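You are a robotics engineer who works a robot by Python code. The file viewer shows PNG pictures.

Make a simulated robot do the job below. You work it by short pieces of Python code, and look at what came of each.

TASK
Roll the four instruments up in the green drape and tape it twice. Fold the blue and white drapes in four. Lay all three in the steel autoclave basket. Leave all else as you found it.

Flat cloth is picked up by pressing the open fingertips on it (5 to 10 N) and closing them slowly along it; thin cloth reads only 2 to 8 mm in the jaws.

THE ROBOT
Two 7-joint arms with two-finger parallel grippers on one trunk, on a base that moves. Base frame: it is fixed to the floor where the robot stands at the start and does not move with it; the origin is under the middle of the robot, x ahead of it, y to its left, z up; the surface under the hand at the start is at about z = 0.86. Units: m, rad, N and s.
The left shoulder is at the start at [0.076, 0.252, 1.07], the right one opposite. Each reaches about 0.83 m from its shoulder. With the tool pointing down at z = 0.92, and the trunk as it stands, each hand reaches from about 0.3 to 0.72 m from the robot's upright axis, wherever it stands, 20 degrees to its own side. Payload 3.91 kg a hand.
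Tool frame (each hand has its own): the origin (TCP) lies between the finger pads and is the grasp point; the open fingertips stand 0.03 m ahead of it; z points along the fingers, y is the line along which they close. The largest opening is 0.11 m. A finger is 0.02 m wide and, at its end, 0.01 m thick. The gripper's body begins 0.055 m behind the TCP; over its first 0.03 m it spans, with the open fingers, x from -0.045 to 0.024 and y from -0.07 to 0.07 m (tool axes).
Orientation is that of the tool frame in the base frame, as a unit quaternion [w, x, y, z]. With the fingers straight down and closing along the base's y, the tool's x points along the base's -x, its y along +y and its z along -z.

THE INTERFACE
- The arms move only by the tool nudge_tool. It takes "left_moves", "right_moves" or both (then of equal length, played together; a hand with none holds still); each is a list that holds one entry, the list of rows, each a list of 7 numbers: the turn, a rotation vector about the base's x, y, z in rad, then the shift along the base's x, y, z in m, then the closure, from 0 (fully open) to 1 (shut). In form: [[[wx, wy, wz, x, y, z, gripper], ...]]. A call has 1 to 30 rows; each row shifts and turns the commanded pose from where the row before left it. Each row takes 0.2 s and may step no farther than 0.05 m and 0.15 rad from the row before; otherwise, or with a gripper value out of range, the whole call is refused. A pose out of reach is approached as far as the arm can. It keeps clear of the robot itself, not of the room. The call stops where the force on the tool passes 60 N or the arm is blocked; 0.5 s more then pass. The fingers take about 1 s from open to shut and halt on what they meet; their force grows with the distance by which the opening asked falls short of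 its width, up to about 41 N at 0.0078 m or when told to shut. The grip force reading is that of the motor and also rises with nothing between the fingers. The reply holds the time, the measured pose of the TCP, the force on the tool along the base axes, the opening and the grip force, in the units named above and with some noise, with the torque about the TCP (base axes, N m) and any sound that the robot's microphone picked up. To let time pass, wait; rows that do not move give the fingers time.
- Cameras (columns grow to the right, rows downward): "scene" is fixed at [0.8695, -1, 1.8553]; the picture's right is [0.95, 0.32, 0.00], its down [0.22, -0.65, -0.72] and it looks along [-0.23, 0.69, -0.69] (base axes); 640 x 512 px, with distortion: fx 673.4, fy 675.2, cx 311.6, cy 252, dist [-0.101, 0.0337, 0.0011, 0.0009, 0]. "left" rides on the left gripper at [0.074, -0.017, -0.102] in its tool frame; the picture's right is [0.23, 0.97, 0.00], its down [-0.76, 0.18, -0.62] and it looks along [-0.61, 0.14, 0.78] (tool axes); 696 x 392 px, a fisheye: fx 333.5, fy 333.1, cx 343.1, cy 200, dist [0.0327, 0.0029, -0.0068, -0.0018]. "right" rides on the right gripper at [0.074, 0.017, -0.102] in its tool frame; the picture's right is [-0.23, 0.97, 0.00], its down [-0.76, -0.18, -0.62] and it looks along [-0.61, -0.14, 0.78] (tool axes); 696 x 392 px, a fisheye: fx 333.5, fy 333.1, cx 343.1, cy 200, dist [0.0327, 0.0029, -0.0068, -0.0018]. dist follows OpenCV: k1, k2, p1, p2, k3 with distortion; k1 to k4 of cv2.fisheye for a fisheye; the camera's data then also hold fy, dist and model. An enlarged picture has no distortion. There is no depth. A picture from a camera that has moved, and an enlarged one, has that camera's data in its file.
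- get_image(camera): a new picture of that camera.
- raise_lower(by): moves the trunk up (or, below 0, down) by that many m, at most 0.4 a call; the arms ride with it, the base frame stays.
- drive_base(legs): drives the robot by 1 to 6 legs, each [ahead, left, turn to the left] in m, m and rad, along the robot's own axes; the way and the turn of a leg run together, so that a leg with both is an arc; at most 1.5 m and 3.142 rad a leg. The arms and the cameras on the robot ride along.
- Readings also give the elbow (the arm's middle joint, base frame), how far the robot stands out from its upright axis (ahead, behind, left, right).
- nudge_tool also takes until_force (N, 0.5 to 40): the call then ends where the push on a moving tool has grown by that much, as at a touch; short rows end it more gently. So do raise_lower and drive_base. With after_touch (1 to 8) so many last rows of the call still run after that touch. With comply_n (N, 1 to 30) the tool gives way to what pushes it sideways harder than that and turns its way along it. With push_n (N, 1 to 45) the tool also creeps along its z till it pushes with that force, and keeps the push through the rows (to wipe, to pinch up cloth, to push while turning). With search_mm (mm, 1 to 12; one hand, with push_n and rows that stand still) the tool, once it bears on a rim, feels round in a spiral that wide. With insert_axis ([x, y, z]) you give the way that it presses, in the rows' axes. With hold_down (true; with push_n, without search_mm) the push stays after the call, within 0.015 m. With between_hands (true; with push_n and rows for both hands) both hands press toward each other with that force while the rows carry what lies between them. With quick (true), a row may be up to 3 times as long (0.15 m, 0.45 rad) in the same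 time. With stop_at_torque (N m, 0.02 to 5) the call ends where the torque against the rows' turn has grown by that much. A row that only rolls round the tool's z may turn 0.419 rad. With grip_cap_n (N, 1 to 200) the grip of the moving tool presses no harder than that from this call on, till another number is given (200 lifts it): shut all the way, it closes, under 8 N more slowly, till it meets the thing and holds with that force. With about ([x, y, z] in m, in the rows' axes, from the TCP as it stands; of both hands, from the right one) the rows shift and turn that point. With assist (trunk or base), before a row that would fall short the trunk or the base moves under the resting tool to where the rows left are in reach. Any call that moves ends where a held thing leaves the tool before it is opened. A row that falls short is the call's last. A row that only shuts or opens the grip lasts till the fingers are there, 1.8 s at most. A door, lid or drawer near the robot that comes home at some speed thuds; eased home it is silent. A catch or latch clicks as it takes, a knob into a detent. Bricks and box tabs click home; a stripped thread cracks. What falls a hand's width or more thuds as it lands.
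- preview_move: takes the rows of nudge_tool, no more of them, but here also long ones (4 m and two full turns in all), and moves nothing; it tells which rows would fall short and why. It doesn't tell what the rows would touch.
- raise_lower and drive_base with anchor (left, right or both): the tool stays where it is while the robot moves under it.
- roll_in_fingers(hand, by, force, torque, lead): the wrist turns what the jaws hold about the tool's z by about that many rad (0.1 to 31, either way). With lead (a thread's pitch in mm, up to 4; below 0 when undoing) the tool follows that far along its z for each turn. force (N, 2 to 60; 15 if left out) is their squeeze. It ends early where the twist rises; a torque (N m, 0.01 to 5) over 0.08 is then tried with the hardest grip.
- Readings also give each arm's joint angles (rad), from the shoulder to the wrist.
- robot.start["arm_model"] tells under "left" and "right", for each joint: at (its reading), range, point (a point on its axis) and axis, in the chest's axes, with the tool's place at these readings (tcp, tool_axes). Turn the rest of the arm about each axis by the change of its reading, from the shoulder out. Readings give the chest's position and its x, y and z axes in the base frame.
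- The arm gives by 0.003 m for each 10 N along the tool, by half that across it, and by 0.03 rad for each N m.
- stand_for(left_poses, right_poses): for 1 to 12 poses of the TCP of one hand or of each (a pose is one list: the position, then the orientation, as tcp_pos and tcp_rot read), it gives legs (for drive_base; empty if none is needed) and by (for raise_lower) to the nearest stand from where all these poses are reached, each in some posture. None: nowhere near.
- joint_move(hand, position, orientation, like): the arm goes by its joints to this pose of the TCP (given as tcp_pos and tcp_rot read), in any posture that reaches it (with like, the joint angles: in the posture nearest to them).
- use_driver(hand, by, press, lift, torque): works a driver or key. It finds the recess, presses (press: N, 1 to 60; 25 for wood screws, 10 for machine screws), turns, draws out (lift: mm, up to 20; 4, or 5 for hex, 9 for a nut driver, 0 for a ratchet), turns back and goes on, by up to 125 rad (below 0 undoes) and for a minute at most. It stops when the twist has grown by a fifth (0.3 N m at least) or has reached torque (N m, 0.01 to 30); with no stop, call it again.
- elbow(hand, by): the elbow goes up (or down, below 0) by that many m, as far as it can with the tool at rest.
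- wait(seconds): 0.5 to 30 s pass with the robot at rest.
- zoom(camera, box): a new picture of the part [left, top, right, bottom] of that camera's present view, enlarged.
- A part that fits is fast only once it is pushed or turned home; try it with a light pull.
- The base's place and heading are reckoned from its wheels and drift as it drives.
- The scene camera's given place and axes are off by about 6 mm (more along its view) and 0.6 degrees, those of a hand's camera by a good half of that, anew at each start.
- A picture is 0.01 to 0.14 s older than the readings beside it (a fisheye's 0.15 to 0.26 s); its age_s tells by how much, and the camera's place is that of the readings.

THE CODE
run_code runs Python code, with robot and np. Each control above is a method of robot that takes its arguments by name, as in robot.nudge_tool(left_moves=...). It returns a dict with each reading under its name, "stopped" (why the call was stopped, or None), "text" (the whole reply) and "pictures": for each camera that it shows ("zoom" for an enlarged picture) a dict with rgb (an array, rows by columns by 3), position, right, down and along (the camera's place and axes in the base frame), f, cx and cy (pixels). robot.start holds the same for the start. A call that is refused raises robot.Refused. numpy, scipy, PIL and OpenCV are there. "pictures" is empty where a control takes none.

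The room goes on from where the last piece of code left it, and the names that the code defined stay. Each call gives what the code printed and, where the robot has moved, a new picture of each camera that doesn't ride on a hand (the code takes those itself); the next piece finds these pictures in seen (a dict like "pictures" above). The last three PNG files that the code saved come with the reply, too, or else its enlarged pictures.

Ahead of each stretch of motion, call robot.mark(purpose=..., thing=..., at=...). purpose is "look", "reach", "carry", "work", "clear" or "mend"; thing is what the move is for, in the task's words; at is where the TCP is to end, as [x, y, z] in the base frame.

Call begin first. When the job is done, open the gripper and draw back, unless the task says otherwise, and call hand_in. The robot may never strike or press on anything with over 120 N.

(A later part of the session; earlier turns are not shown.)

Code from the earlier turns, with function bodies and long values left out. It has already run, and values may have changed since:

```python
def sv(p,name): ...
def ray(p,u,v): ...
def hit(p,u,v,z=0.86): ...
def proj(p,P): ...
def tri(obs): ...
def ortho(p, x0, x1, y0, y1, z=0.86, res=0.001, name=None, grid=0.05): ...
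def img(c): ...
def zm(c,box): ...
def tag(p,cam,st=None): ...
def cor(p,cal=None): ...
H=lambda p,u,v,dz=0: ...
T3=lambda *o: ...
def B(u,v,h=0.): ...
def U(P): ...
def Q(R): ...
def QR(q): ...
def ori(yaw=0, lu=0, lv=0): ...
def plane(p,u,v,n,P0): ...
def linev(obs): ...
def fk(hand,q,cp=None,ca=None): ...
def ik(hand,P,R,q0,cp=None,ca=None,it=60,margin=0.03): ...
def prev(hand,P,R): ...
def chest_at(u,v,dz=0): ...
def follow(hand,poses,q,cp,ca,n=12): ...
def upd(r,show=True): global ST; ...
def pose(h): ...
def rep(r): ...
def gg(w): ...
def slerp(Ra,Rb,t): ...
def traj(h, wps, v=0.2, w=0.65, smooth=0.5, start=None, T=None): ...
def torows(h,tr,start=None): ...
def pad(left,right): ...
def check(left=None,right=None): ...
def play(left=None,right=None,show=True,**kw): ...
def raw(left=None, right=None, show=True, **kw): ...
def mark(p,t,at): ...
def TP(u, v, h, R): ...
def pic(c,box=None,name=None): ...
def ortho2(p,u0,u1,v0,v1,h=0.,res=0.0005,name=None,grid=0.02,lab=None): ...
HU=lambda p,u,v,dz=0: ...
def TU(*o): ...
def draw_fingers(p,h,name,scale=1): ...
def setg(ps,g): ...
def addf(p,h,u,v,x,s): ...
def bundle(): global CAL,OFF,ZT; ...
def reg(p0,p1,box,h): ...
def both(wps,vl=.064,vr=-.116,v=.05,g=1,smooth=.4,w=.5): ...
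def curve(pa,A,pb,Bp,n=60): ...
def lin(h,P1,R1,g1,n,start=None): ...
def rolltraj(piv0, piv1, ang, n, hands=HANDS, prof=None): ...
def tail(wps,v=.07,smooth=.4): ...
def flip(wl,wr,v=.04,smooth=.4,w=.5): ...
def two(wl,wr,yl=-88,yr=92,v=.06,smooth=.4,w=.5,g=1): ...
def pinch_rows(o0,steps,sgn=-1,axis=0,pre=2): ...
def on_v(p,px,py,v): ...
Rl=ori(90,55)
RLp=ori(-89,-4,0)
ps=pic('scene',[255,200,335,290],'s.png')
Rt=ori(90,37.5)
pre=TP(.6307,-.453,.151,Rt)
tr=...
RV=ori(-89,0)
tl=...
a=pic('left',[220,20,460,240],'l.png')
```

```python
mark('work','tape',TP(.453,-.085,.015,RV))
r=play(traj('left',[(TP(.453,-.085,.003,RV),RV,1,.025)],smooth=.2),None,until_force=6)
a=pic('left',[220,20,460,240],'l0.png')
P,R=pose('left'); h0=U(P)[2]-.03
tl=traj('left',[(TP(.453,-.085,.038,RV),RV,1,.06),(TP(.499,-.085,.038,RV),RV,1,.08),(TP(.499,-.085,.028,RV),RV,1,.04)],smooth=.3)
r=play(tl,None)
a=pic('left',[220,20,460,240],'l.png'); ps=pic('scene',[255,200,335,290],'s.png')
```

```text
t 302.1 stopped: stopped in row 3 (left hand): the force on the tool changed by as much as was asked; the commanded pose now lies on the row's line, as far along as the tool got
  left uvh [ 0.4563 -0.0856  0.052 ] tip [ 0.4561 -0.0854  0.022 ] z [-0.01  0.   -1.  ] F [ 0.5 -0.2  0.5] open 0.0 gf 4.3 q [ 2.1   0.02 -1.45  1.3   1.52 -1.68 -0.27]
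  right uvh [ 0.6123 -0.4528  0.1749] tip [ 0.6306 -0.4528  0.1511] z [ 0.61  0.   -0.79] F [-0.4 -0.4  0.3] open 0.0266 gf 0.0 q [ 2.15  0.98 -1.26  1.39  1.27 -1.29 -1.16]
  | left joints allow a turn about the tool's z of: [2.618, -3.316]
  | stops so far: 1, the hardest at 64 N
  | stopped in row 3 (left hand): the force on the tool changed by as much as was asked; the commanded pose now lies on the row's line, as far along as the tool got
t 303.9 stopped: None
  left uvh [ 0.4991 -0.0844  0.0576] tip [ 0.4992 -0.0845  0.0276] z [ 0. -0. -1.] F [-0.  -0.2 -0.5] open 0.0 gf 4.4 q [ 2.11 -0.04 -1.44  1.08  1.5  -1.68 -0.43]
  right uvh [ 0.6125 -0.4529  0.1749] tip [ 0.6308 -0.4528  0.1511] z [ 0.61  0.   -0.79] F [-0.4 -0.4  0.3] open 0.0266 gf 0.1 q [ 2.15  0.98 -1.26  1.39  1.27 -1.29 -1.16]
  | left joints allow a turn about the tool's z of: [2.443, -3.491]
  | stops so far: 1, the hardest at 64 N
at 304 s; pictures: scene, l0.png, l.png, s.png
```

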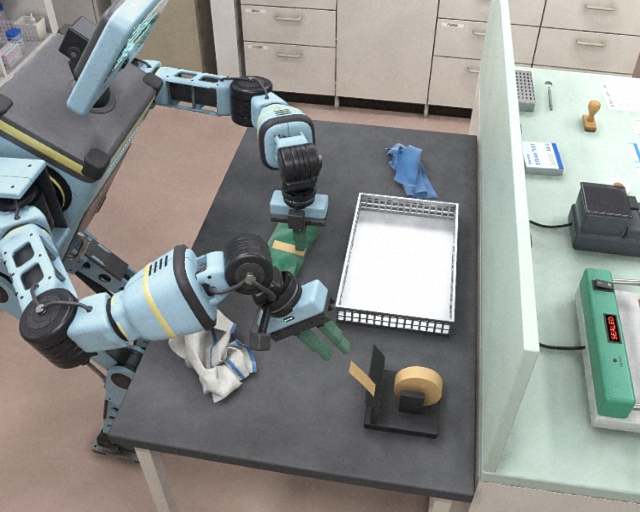

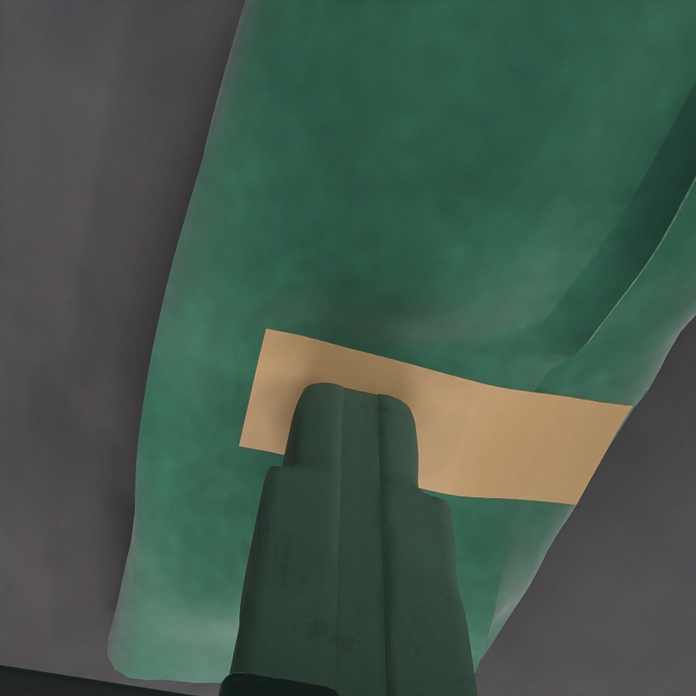

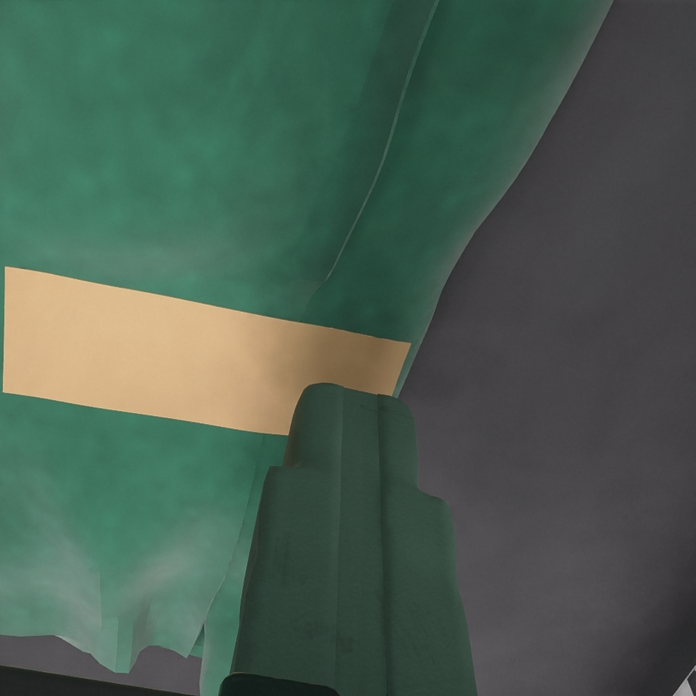

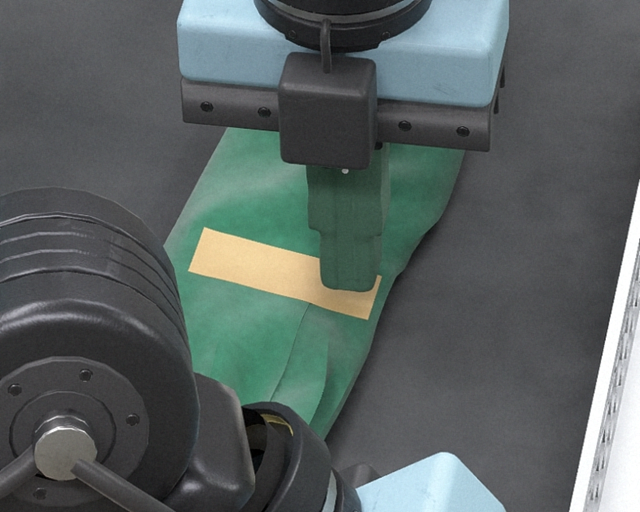

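```python
r=play(traj('left',[(TP(.502,-.085,.020,RV),RV,1,.025),(TP(.502,-.085,.002,RV),RV,1,.025)],smooth=.2),None,until_force=6)
a0=pic('left',[220,20,460,240],'l0.png')
tl=traj('left',[(TP(.502,-.085,.045,RV),RV,1,.06),(TP(.480,-.035,.085,RV),RV,gg(.06),.08),(TP(.472,.002,.085,RV),RV,gg(.108),.08)],smooth=.4)
tr=traj('right',[(TP(.6606,-.453,.1119,Rt),Rt,gg(.016),.06),(TP(.6609,-.453,.1116,Rt),Rt,1.0,.001)],v=.06,smooth=.3)
mark('reach','tape',tr[-1][0])
r=play(tl,tr,grip_cap_n=14)
pl=pic('left',None,'l.png'); ps=pic('scene',[245,190,345,295],'s.png'); b=pic('right',[250,20,450,200],'r.png')
```

```text
t 305.4 stopped: stopped in row 5 (left hand): the force on the tool changed by as much as was asked; the commanded pose now lies on the row's line, as far along as the tool got
  left uvh [ 0.5014 -0.085   0.0461] tip [ 0.5014 -0.085   0.0161] z [ 0. -0. -1.] F [0.3 0.1 0.1] open 0.0 gf 5.0 q [ 2.09 -0.05 -1.45  1.07  1.48 -1.66 -0.44]
  right uvh [ 0.6124 -0.4529  0.1749] tip [ 0.6307 -0.4528  0.1511] z [ 0.61  0.   -0.79] F [-0.3 -0.4  0.1] open 0.0266 gf 0.1 q [ 2.15  0.98 -1.26  1.39  1.27 -1.29 -1.16]
  | left joints allow a turn about the tool's z of: [2.443, -3.491]
  | stops so far: 1, the hardest at 64 N
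  | stopped in row 5 (left hand): the force on the tool changed by as much as was asked; the commanded pose now lies on the row's line, as far along as the tool got
t 308.1 stopped: None
  left uvh [0.4725 0.0021 0.1149] tip [0.4725 0.0022 0.0849] z [ 0.  0. -1.] F [ 0.2 -0.  -0.7] open 0.1076 gf 0.0 q [ 2.16  0.23 -1.35  1.44  1.57 -1.8  -0.36]
  right uvh [ 0.6427 -0.4529  0.1353] tip [ 0.661  -0.4529  0.1115] z [ 0.61 -0.   -0.79] F [-0.2 -0.3  0.3] open 0.0015 gf 12.9 q [ 2.08  0.9  -1.28  1.26  1.24 -1.2  -1.21]
  | left joints allow a turn about the tool's z of: [2.618, -3.316]
  | right joints allow a turn about the tool's z of: [4.363, -1.745]
  | stops so far: 1, the hardest at 64 N
at 308 s; pictures: scene, l.png, s.png, r.png
```

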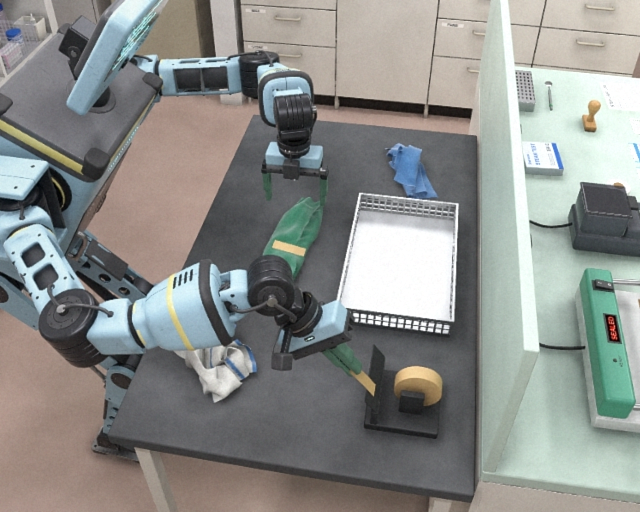

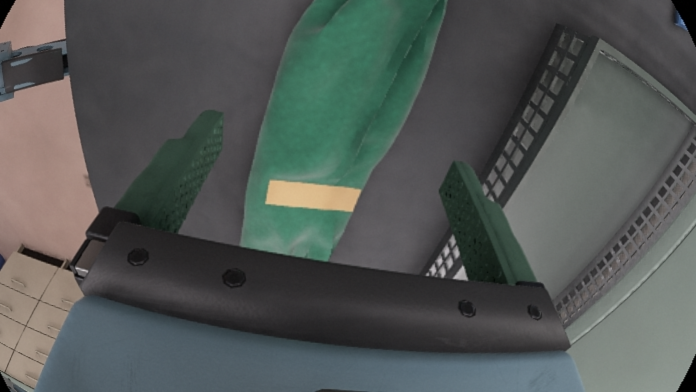

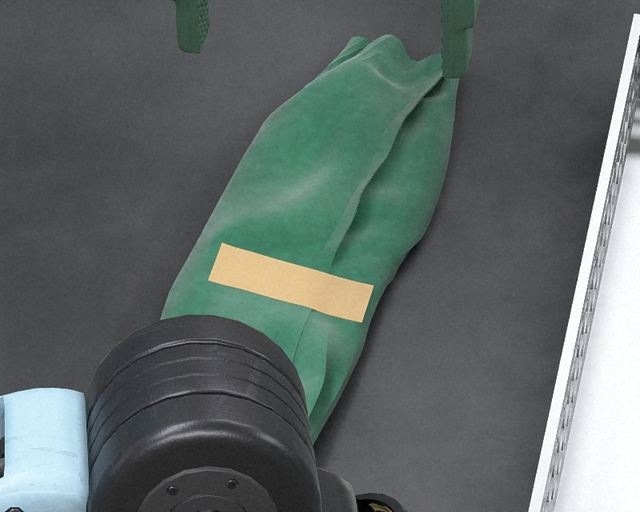

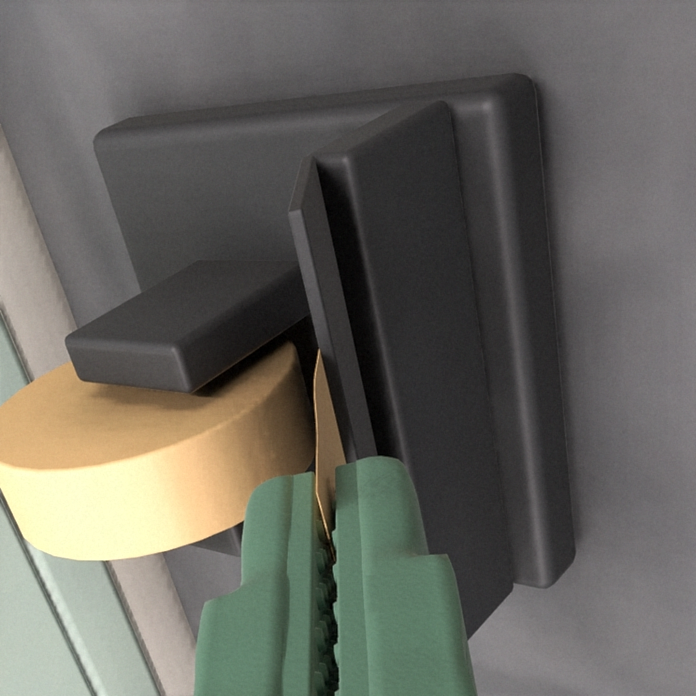

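```python
a=pic('left',[220,0,470,250],'l.png'); p2=pic('scene',[255,192,335,275],'s.png')
for p in[(290,45),(272,100),(257,150),(246,200),(242,240)]: print('front',HU(pl,*p,.014))
for p in[(440,35),(420,90),(390,145),(368,175),(355,210),(338,240)]: print('rear',HU(pl,*p,.012))
```

```text
front [0.4352 0.0281 0.014 ]
front [ 0.4298 -0.0098  0.014 ]
front [ 0.4241 -0.0495  0.014 ]
front [ 0.4192 -0.0972  0.014 ]
front [ 0.4177 -0.1443  0.014 ]
rear [0.5202 0.0567 0.012 ]
rear [0.5203 0.019  0.012 ]
rear [ 0.514  -0.0249  0.012 ]
rear [ 0.5062 -0.053   0.012 ]
rear [ 0.5056 -0.0879  0.012 ]
rear [ 0.5003 -0.1244  0.012 ]
at 308 s; pictures: l.png, s.png
```

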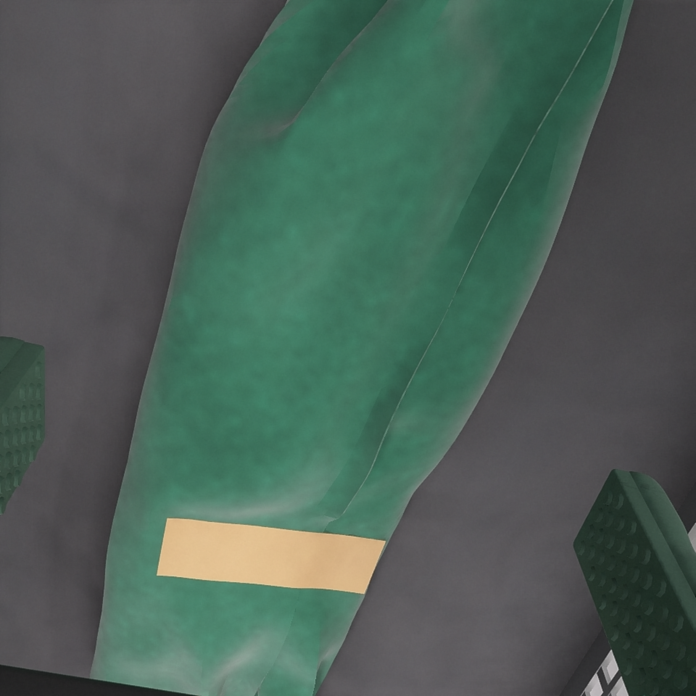

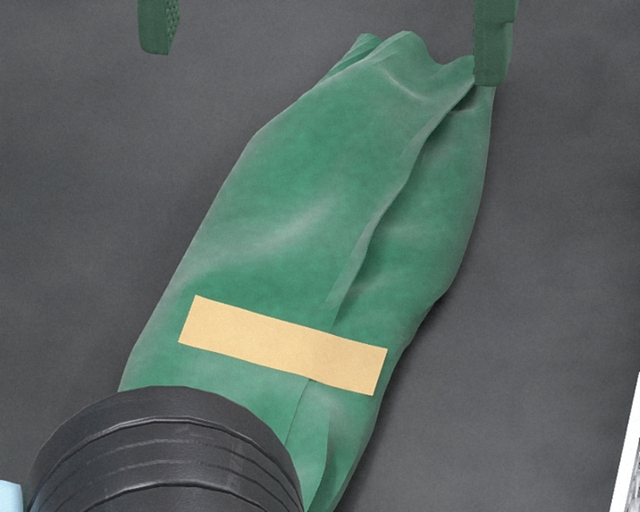

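```python
R1=ori(90,33)
tr=traj('right',[(TP(.680,-.453,.1175,ori(90,35)),ori(90,35),1),(TP(.692,-.453,.123,R1),R1,1),(TP(.692,-.453,.145,R1),R1,1),(TP(.675,-.44,.178,ori(90,37)),ori(90,37),1,.06)],v=.03,smooth=.3)
tl=traj('left',[(TP(.476,.005,.05,RV),RV,gg(.108),.08),(TP(.476,.005,.005,RV),RV,gg(.108),.05),(TP(.474,.005,.004,RV),RV,gg(.092),.006),(TP(.461,.005,.004,RV),RV,gg(.052),.007)],smooth=.3)
print(len(tl),len(tr),check(tl,tr))
mark('work','green drape',tl[-1][0])
r=play(tl,tr)
pl=pic('left',None,'l.png'); pd=pic('scene',[335,300,425,405],'d.png'); ps=pic('scene',[245,190,345,295],'s.png')
```

```text
20 15 every row is in reach
t 312.7 stopped: None
  left uvh [0.4614 0.0042 0.0341] tip [0.4615 0.0042 0.0041] z [ 0. -0. -1.] F [ 0.   0.2 -0.4] open 0.0715 gf 11.7 q [ 2.04  0.28 -1.43  1.53  1.48 -1.69 -0.3 ]
  right uvh [ 0.6573 -0.4404  0.2016] tip [ 0.6753 -0.4404  0.1776] z [ 0.6 -0.  -0.8] F [-0.4 -0.6  0. ] open 0.0015 gf 12.9 q [ 2.23  0.79 -1.29  1.11  1.29 -1.31 -1.27]
  | left joints allow a turn about the tool's z of: [2.618, -3.316]
  | right joints allow a turn about the tool's z of: [4.363, -1.745]
  | stops so far: 1, the hardest at 64 N
at 313 s; pictures: scene, l.png, d.png, s.png
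```

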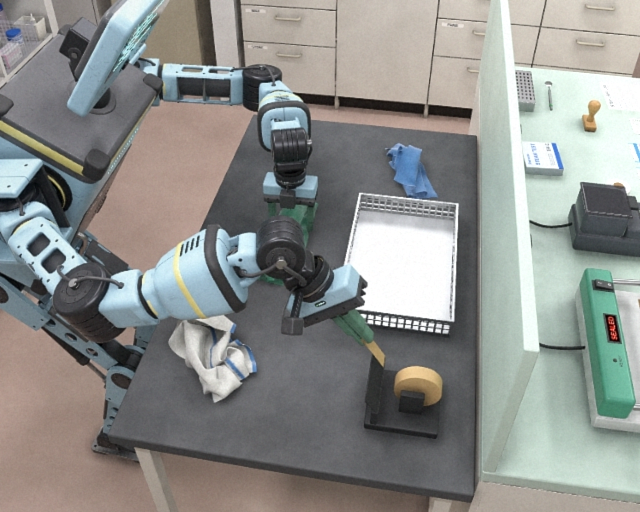

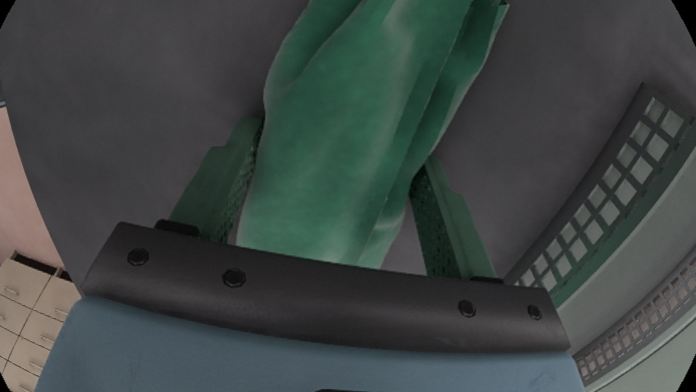

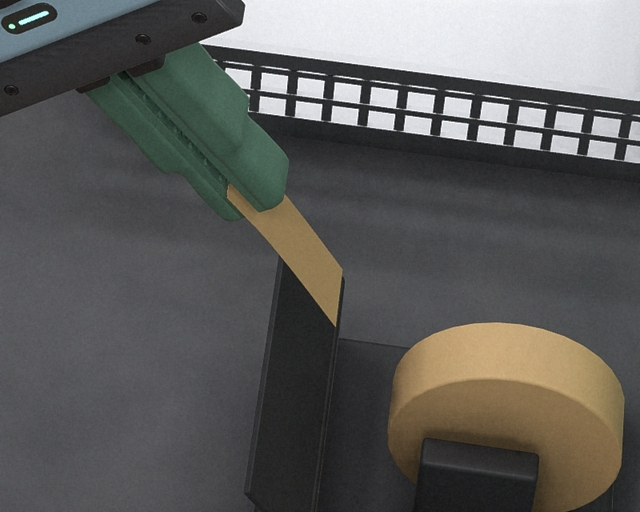

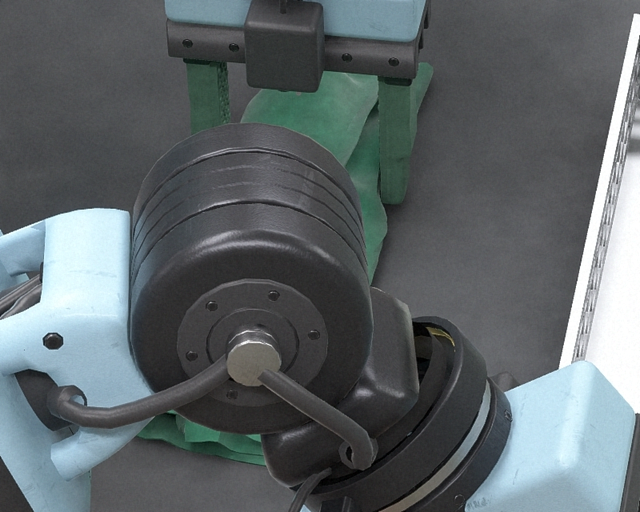

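```python
Rl=ori(90,55)
tr=traj('right',[(TP(.54,-.30,.16,ori(90,48)),ori(90,48),1),(TP(.45,-.12,.105,Rl),Rl,1)],v=.2,smooth=.5)
tl=traj('left',[(TP(.464,.005,.005,RV),RV,gg(.088),.008),(TP(.464,.005,.06,RV),RV,gg(.09),.08),(TP(.495,.045,.10,RLp),RLp,gg(.04),.1)],smooth=.4)
tl=[(p,r_,min(g,gg(.088)) if i<6 else g) for i,(p,r_,g) in enumerate(tl)]
print(len(tl),len(tr),check(tl,tr))
mark('carry','tape',tr[-1][0])
r=play(tl,tr)
a=pic('left',[220,0,460,250],'l.png'); b=pic('right',[280,0,540,260],'r.png'); p2=pic('scene',[250,190,335,290],'s.png')
```

```text
11 13 every row is in reach
t 315.7 stopped: None
  left uvh [0.4973 0.0456 0.13  ] tip [0.495  0.0455 0.1001] z [-0.08 -0.   -1.  ] F [-0.  -0.2 -1. ] open 0.0605 gf 0.0 q [ 2.22  0.29 -1.4   1.31  1.68 -1.82 -0.51]
  right uvh [ 0.4244 -0.119   0.1228] tip [ 0.449  -0.119   0.1057] z [ 0.82 -0.   -0.57] F [-0.2 -0.5  0.2] open 0.0015 gf 12.8 q [ 2.07  0.52 -1.46  2.33  0.63 -1.82  0.06]
  | left joints allow a turn about the tool's z of: [2.443, -3.491]
  | right joints allow a turn about the tool's z of: [3.316, -3.665]
  | stops so far: 1, the hardest at 64 N
at 317 s; pictures: scene, l.png, r.png, s.png
```

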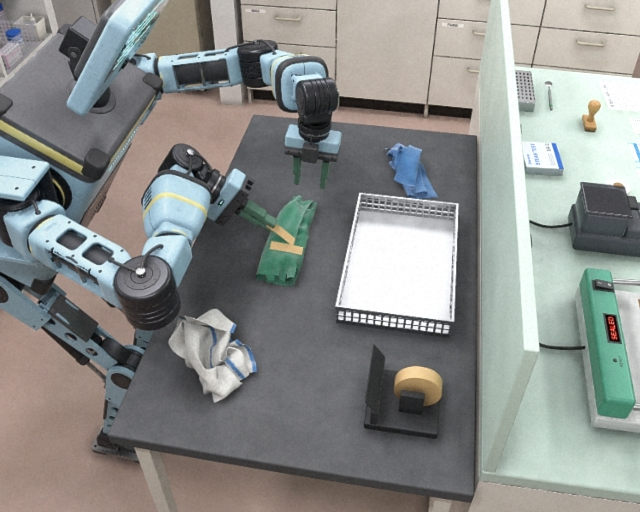

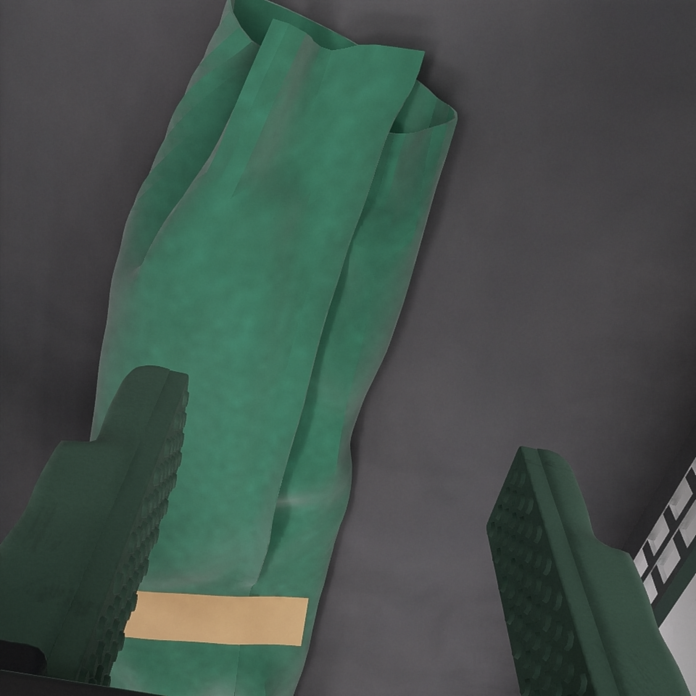

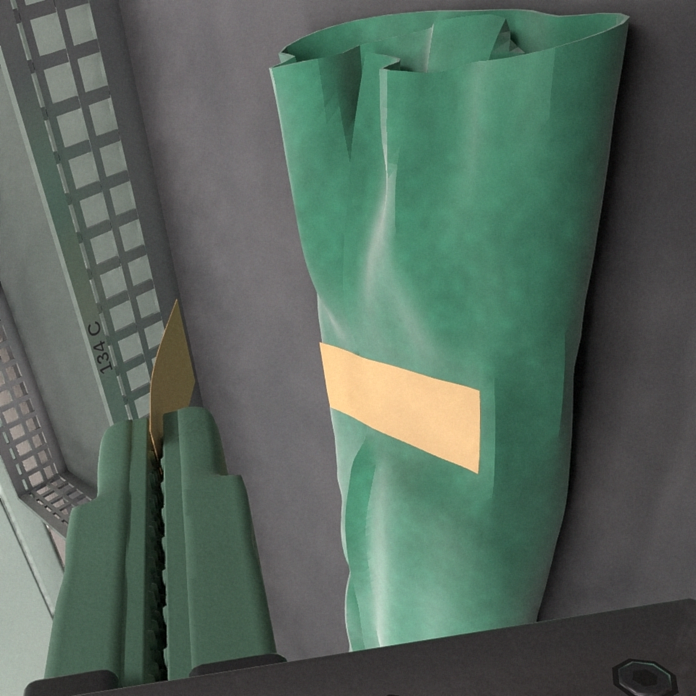

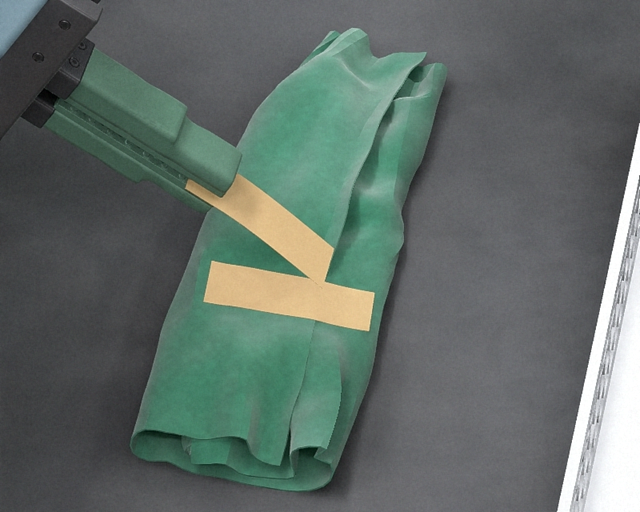

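```python
seamS=[(336,247),(347,215),(354,185),(368,150),(385,110),(400,85),(428,53)]
curve(a,[(391,130),(362,210),(335,290),(312,370),(290,450),(275,510),(262,575)],p2,seamS)
for p in[(456,120),(430,220),(400,310),(365,400),(350,450),(348,500),(322,600)]: print('rear',HU(a,*p,.012))
for p in[(165,140),(125,230),(105,320),(93,420)]: print('front',HU(a,*p,.014))
print('strip end',TU((p2,325,282),(b,177,298)),TU((p2,334,248),(b,195,380)),'held',TU((p2,185,190),(b,158,462)))
print('tape1 rear',TU((p2,374,293),(a,308,598)),'L tail corner',TU((p2,428,53),(a,424,51)),'L inner rear',TU((p2,446,66),(a,456,113)))
```

```text
(391, 130) [411.  73.] [0.4879 0.0843 0.0068] err 0.0001
(362, 210) [398.  88.] [0.4855 0.0658 0.0124] err 0.0001
(335, 290) [385. 110.] [0.4835 0.0455 0.0164] err 0.0001
(312, 370) [373. 139.] [0.4823 0.0226 0.0183] err 0.0001
(290, 450) [359. 172.] [ 0.4812 -0.0029  0.0207] err 0.0001
(275, 510) [348. 211.] [ 0.4807 -0.0268  0.0187] err 0.0000
(262, 575) [338. 242.] [ 0.4812 -0.051   0.0225] err 0.0001
rear [0.5024 0.0911 0.012 ]
rear [0.5031 0.0679 0.012 ]
rear [0.502  0.0434 0.012 ]
rear [0.4993 0.0148 0.012 ]
rear [ 0.499  -0.0028  0.012 ]
rear [ 0.5026 -0.0207  0.012 ]
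rear [ 0.5035 -0.0644  0.012 ]
front [0.4349 0.0694 0.014 ]
front [0.4265 0.0453 0.014 ]
front [0.4225 0.0192 0.014 ]
front [ 0.4203 -0.0139  0.014 ]
strip end (array([ 0.4924, -0.1311,  0.0703]), array([0.0024, 0.0024])) (array([ 0.492 , -0.1083,  0.0696]), array([0.0013, 0.0013])) held (array([ 0.4381, -0.1282,  0.1135]), array([0.0014, 0.0014]))
tape1 rear (array([ 0.499 , -0.0668,  0.0099]), array([0.0004, 0.0004])) L tail corner (array([0.4919, 0.102 , 0.0049]), array([0.0008, 0.0008])) L inner rear (array([0.5025, 0.0918, 0.0067]), array([0.0003, 0.0003]))
at 317 s; pictures: none, as the robot has not moved
```

```python
RLh=ori(-89,-10,-8)
tl=traj('left',[(TP(.462,.038,.06,RLh),RLh,1,.07),(TP(.461,.038,.036,RLh),RLh,1,.05)],smooth=.3)
mark('work','green drape',TP(.476,.038,.022,RLh))
play(tl,None,show=False)
r=play(traj('left',[(TP(.468,.038,.027,RLh),RLh,1,.02),(TP(.477,.038,.021,RLh),RLh,1,.02),(TP(.478,.038,.008,RLh),RLh,1,.02)],smooth=.2),None,until_force=3)
tr=traj('right',[(TP(.458,.0,.085,Rl),Rl,1,.12),(TP(.4635,.008,.058,Rl),Rl,1,.05)],smooth=.4)
print(check(None,tr))
a=pic('left',[220,0,480,250],'l.png'); p2=pic('scene',[250,190,335,290],'s.png')
```

```text
t 321.3 stopped: stopped in row 9 (left hand): the force on the tool changed by as much as was asked; the commanded pose now lies on the row's line, as far along as the tool got
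  left uvh [0.4827 0.042  0.0458] tip [0.4776 0.0377 0.0166] z [-0.17 -0.14 -0.98] F [-0.2  0.8  0.2] open 0.0 gf 31.5 q [ 2.04  0.36 -1.4   1.39  1.69 -1.67 -0.5 ]
  right uvh [ 0.4245 -0.1194  0.1228] tip [ 0.4491 -0.1194  0.1057] z [ 0.82 -0.   -0.57] F [-0.2 -0.6  0.2] open 0.0015 gf 12.4 q [ 2.07  0.53 -1.46  2.33  0.63 -1.81  0.06]
  | left joints allow a turn about the tool's z of: [2.443, -3.491]
  | stops so far: 1, the hardest at 64 N
  | stopped in row 9 (left hand): the force on the tool changed by as much as was asked; the commanded pose now lies on the row's line, as far along as the tool got
every row is in reach
at 321 s; pictures: scene, l.png, s.png
```

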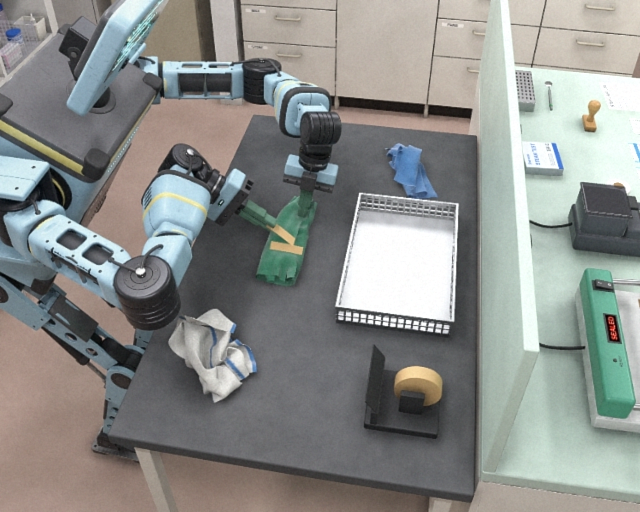

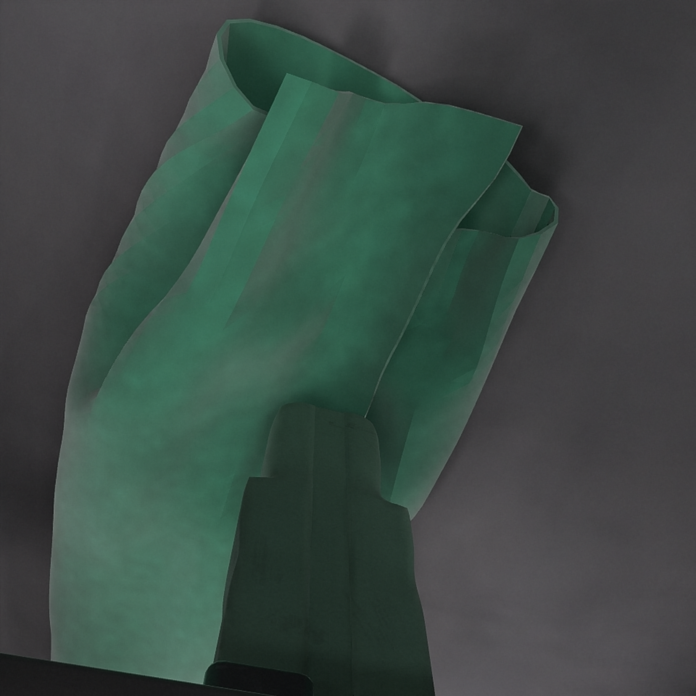

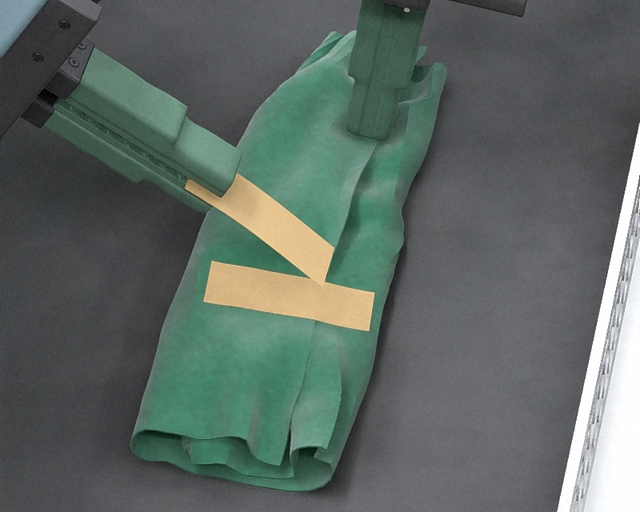

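```python
tr=traj('right',[(TP(.455,-.005,.090,Rl),Rl,1,.12),(TP(.4587,.008,.062,Rl),Rl,1,.05),(TP(.4587,.008,.050,Rl),Rl,1,.03)],smooth=.4)
print(check(None,tr))
mark('carry','tape',TP(.452,.008,.033,Rl))
r=play(None,tr)
p2=pic('scene',[265,190,330,250],'s.png'); b=pic('right',[260,20,480,240],'r.png'); a=pic('left',[220,60,480,270],'l.png')
```

```text
every row is in reach
t 324.0 stopped: None
  left uvh [0.4828 0.0418 0.0458] tip [0.4777 0.0376 0.0166] z [-0.17 -0.14 -0.98] F [-0.   0.6  0.1] open 0.0 gf 32.2 q [ 2.04  0.36 -1.4   1.39  1.69 -1.67 -0.5 ]
  right uvh [0.4344 0.0084 0.0672] tip [0.4589 0.0084 0.05  ] z [ 0.82 -0.   -0.58] F [-0.3 -0.3  0.4] open 0.0015 gf 13.0 q [ 2.    0.13 -1.58  1.99  0.5  -1.83  0.15]
  | right joints allow a turn about the tool's z of: [3.665, -3.84]
  | stops so far: 1, the hardest at 64 N
at 324 s; pictures: scene, s.png, r.png, l.png
```

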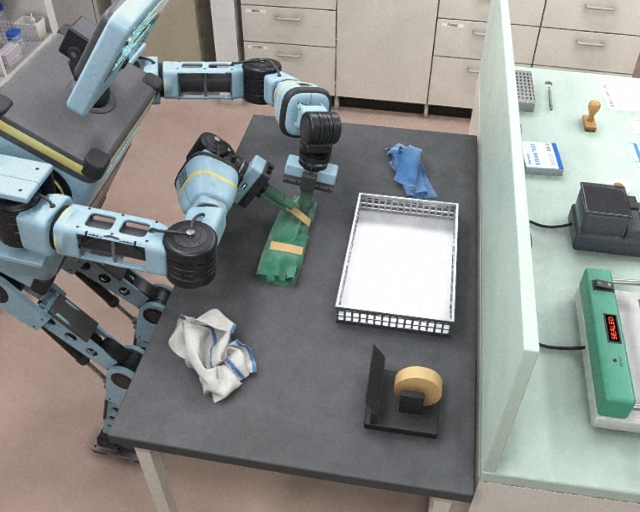

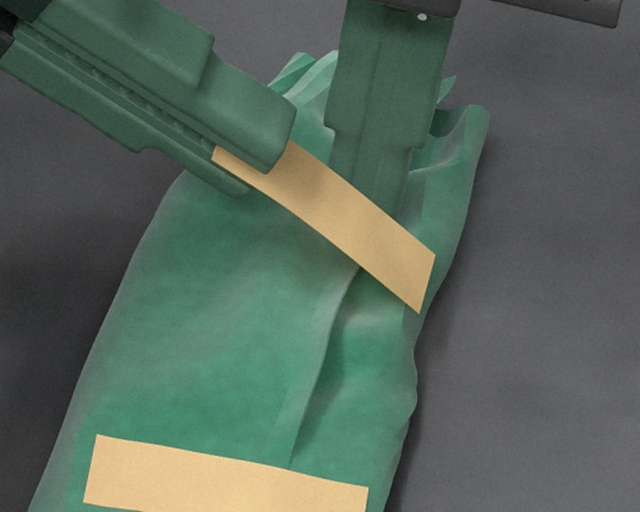

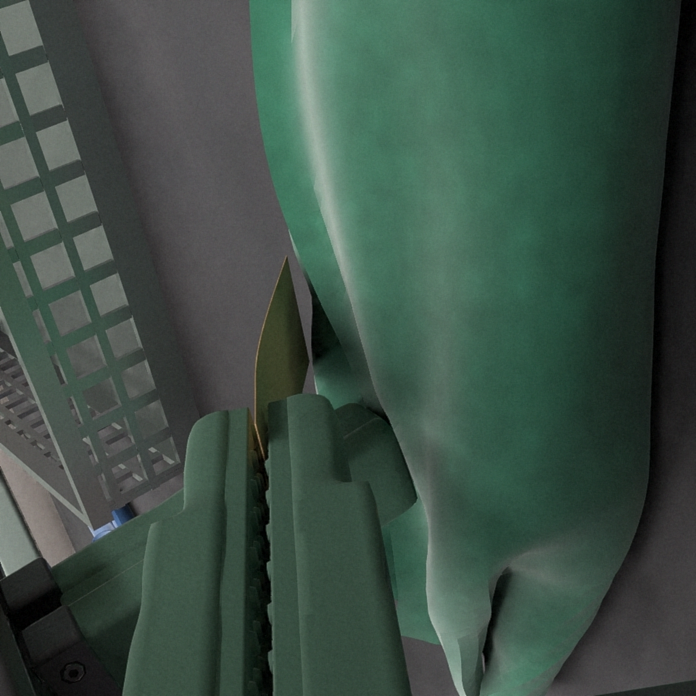

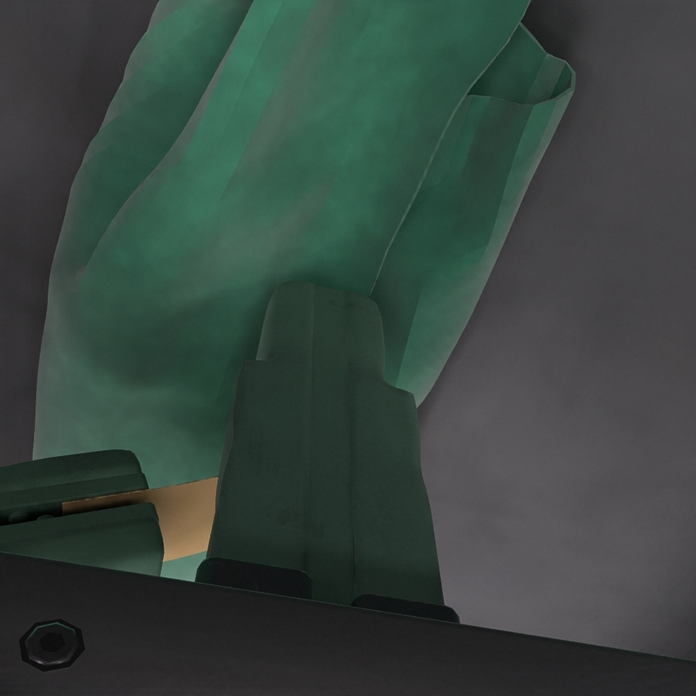

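```python
print('end',TU((p2,419,313),(b,287,256)),TU((p2,435,255),(b,308,365)))
for p in[(359,268),(335,310),(322,365)]: print('seam',HU(p2,*p,.019))
for p in[(420,325),(414,355),(450,265)]: print('rear',HU(p2,*p,.009))
tr=traj('right',[(TP(.4580,.008,.042,Rl),Rl,1,.02),(TP(.4555,.008,.037,Rl),Rl,1,.02),(TP(.4515,.008,.0325,Rl),Rl,1,.02)],smooth=.2)
r=play(None,tr,until_force=3)
p2=pic('scene',[265,190,330,250],'s.png'); b=pic('right',[260,20,480,240],'r.png')
```

```text
end (array([ 0.5011, -0.0041,  0.0139]), array([0.0012, 0.0012])) (array([0.5013, 0.0198, 0.0141]), array([0.0007, 0.0007]))
seam [0.4836 0.0069 0.019 ]
seam [ 0.4805 -0.0106  0.019 ]
seam [ 0.4813 -0.0323  0.019 ]
rear [ 0.5012 -0.0016  0.009 ]
rear [ 0.5018 -0.0135  0.009 ]
rear [0.5047 0.0235 0.009 ]
t 325.7 stopped: None
  left uvh [0.4828 0.0418 0.0458] tip [0.4777 0.0376 0.0166] z [-0.17 -0.14 -0.98] F [-0.1  0.6  0.1] open 0.0 gf 32.1 q [ 2.04  0.36 -1.4   1.39  1.69 -1.67 -0.5 ]
  right uvh [0.4271 0.0078 0.0495] tip [0.4516 0.0078 0.0323] z [ 0.82 -0.   -0.58] F [-0.3 -0.6  0.2] open 0.0015 gf 12.4 q [ 1.96  0.12 -1.61  2.    0.46 -1.83  0.17]
  | right joints allow a turn about the tool's z of: [3.665, -3.316]
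  | stops so far: 1, the hardest at 64 N
at 326 s; pictures: scene, s.png, r.png
```

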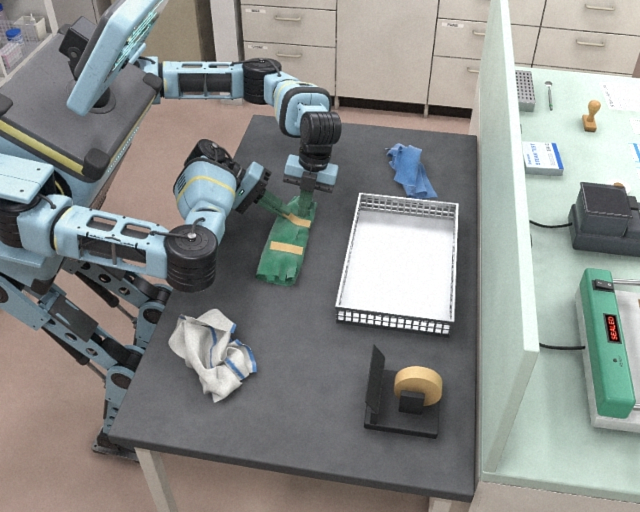

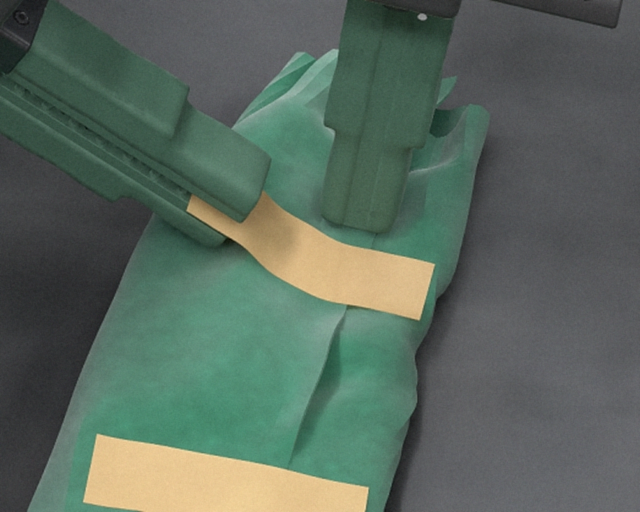

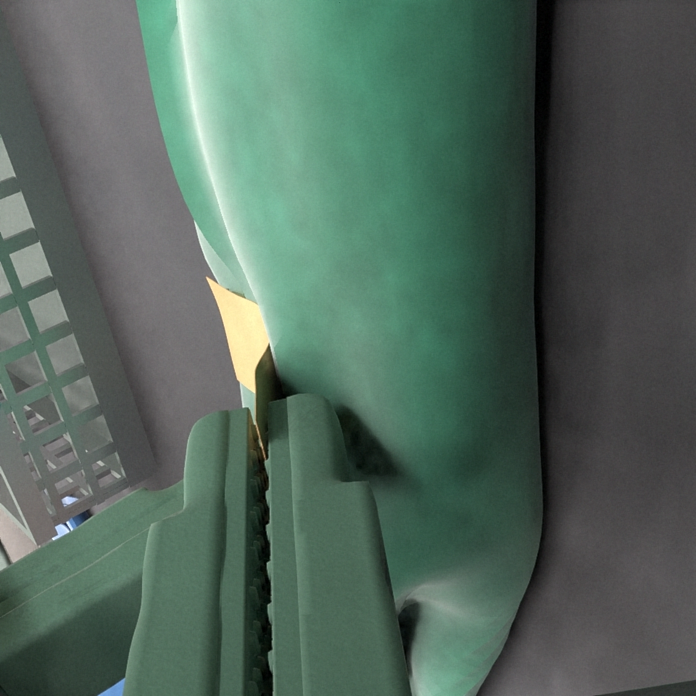

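```python
RLp=ori(-89,-4,0)
tl=traj('left',[(TP(.480,.037,.034,RLh),RLh,1,.05),(TP(.487,.008,.034,RLp),RLp,1,.06),(TP(.487,.008,.027,RLp),RLp,1,.04)],smooth=.3)
print(check(tl,None))
mark('work','tape',TP(.487,.008,.016,RLp))
play(tl,None,show=False)
r=play(traj('left',[(TP(.487,.008,.003,RLp),RLp,1,.022)],smooth=.2),None,until_force=4,show=False)
r=raw(left=[[0,0,0,0,0,0,1.0]]*3,push_n=8,hold_down=True)
P,R=pose('right'); up=-R[:,1] if (-R[:,1])[2]>0 else R[:,1]
tr=traj('right',[(P+up*.0055,R,gg(.013),.012),(TP(.442,.008,.038,ori(90,48)),ori(90,48),gg(.013),.022),(TP(.420,.008,.040,ori(90,41)),ori(90,41),gg(.013),.025)],smooth=.2)
tr=[(p,r_,gg(.013)) for p,r_,g in tr]
mark('clear','tape',tr[-1][0])
r=play(None,tr,until_force=7)
p2=pic('scene',[255,190,330,260],'s.png'); b=pic('right',[260,20,480,240],'r.png'); a=pic('left',[220,20,460,240],'l.png')
```

```text
every row is in reach
t 329.6 stopped: None
  left uvh [0.4891 0.0084 0.0456] tip [0.4872 0.0083 0.0157] z [-0.07 -0.   -1.  ] F [-0.4  1.4  9.2] open 0.0 gf 32.1 q [ 2.09  0.23 -1.45  1.34  1.57 -1.7  -0.44]
  right uvh [0.4274 0.0076 0.0493] tip [0.4519 0.0076 0.0321] z [ 0.82 -0.   -0.58] F [ 1.2 -0.9 -1. ] open 0.0015 gf 12.8 q [ 1.96  0.13 -1.61  2.    0.46 -1.83  0.17]
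  | left joints allow a turn about the tool's z of: [2.443, -3.316]
  | stops so far: 1, the hardest at 64 N
t 332.1 stopped: None
  left uvh [0.4891 0.0083 0.0456] tip [0.4872 0.0082 0.0157] z [-0.06 -0.   -1.  ] F [0.9 0.4 7.2] open 0.0 gf 32.5 q [ 2.09  0.23 -1.45  1.34  1.57 -1.7  -0.44]
  right uvh [0.4002 0.0077 0.0625] tip [0.4199 0.0077 0.0399] z [ 0.66 -0.   -0.76] F [-0.3 -0.3  0.3] open 0.0125 gf 0.1 q [ 2.06  0.13 -1.54  2.    0.83 -1.8   0.2 ]
  | right joints allow a turn about the tool's z of: [2.967, -3.665]
  | stops so far: 1, the hardest at 64 N
at 332 s; pictures: scene, s.png, r.png, l.png
```

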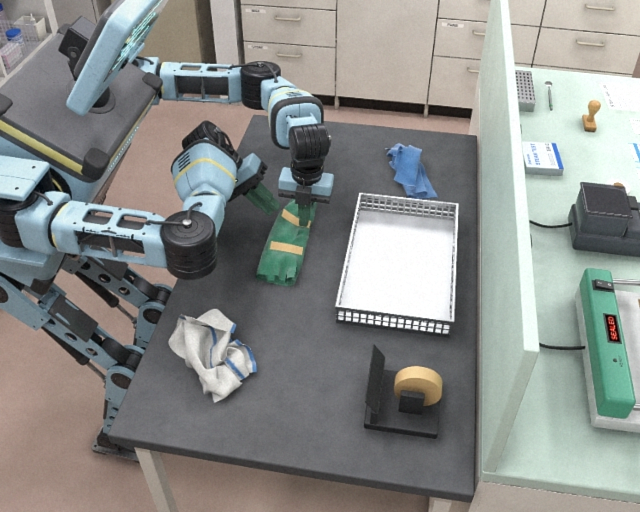

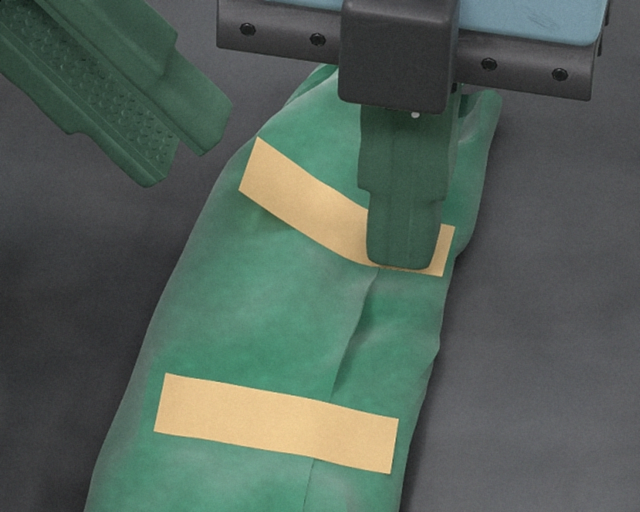

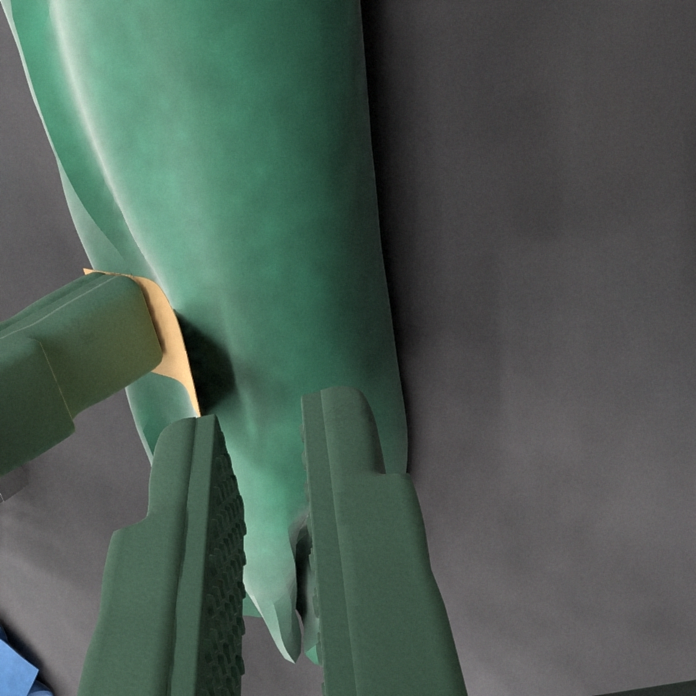

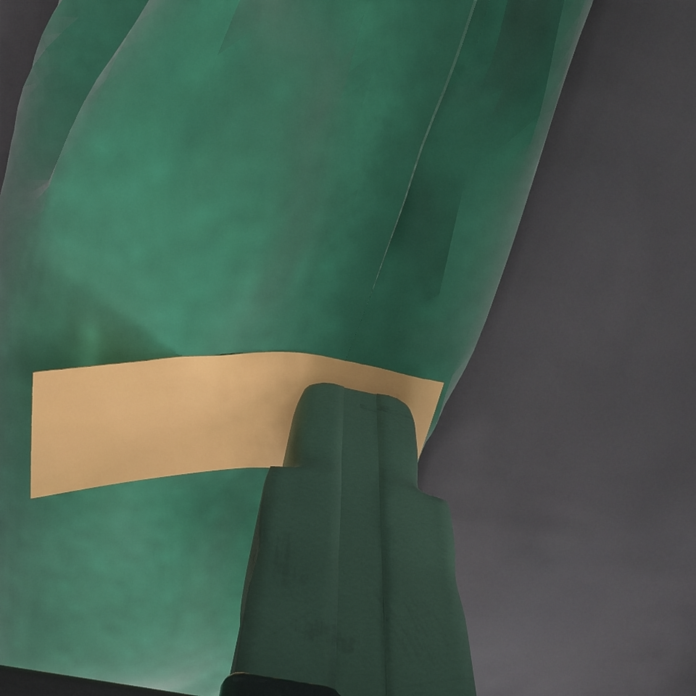

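```python
Rw=ori(90,12)
tr=traj('right',[(TP(.405,-.02,.085,ori(90,36)),ori(90,36),gg(.02),.1),(TP(.40,-.27,.20,Rw),Rw,gg(.03),.2)],smooth=.5)
tl=traj('left',[(TP(.487,.008,.046,RLp),RLp,1,.04),(TP(.478,.008,.052,RV),RV,1,.016),(TP(.449,.008,.050,RV),RV,1,.05),(TP(.447,.008,.036,RV),RV,1,.04)],smooth=.3)
print(check(tl,tr))
mark('work','tape',TP(.447,.008,.02,RV))
play(tl,tr,show=False)
a0=pic('left',[220,20,460,240],'l0.png')
r=play(traj('left',[(TP(.447,.008,.003,RV),RV,1,.022)],smooth=.2),None,until_force=6)
a=pic('left',[220,20,480,260],'l.png'); p2=pic('scene',[250,190,335,290],'s.png')
```

```text
every row is in reach
t 336.9 stopped: stopped in row 5 (left hand): the force on the tool changed by as much as was asked; the commanded pose now lies on the row's line, as far along as the tool got
  left uvh [0.4473 0.0076 0.052 ] tip [0.4471 0.0077 0.022 ] z [-0.01  0.   -1.  ] F [0.  0.1 0. ] open 0.0 gf 31.3 q [ 2.09  0.3  -1.44  1.59  1.54 -1.7  -0.26]
  right uvh [ 0.3935 -0.2697  0.2298] tip [ 0.3998 -0.2697  0.2005] z [ 0.21 -0.   -0.98] F [-0.2 -0.2  0.2] open 0.0295 gf 0.0 q [ 2.46  0.89 -1.34  1.98  1.78 -1.84 -0.44]
  | left joints allow a turn about the tool's z of: [2.618, -3.316]
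  | stops so far: 1, the hardest at 64 N
  | stopped in row 5 (left hand): the force on the tool changed by as much as was asked; the commanded pose now lies on the row's line, as far along as the tool got
at 337 s; pictures: scene, l0.png, l.png, s.png
```

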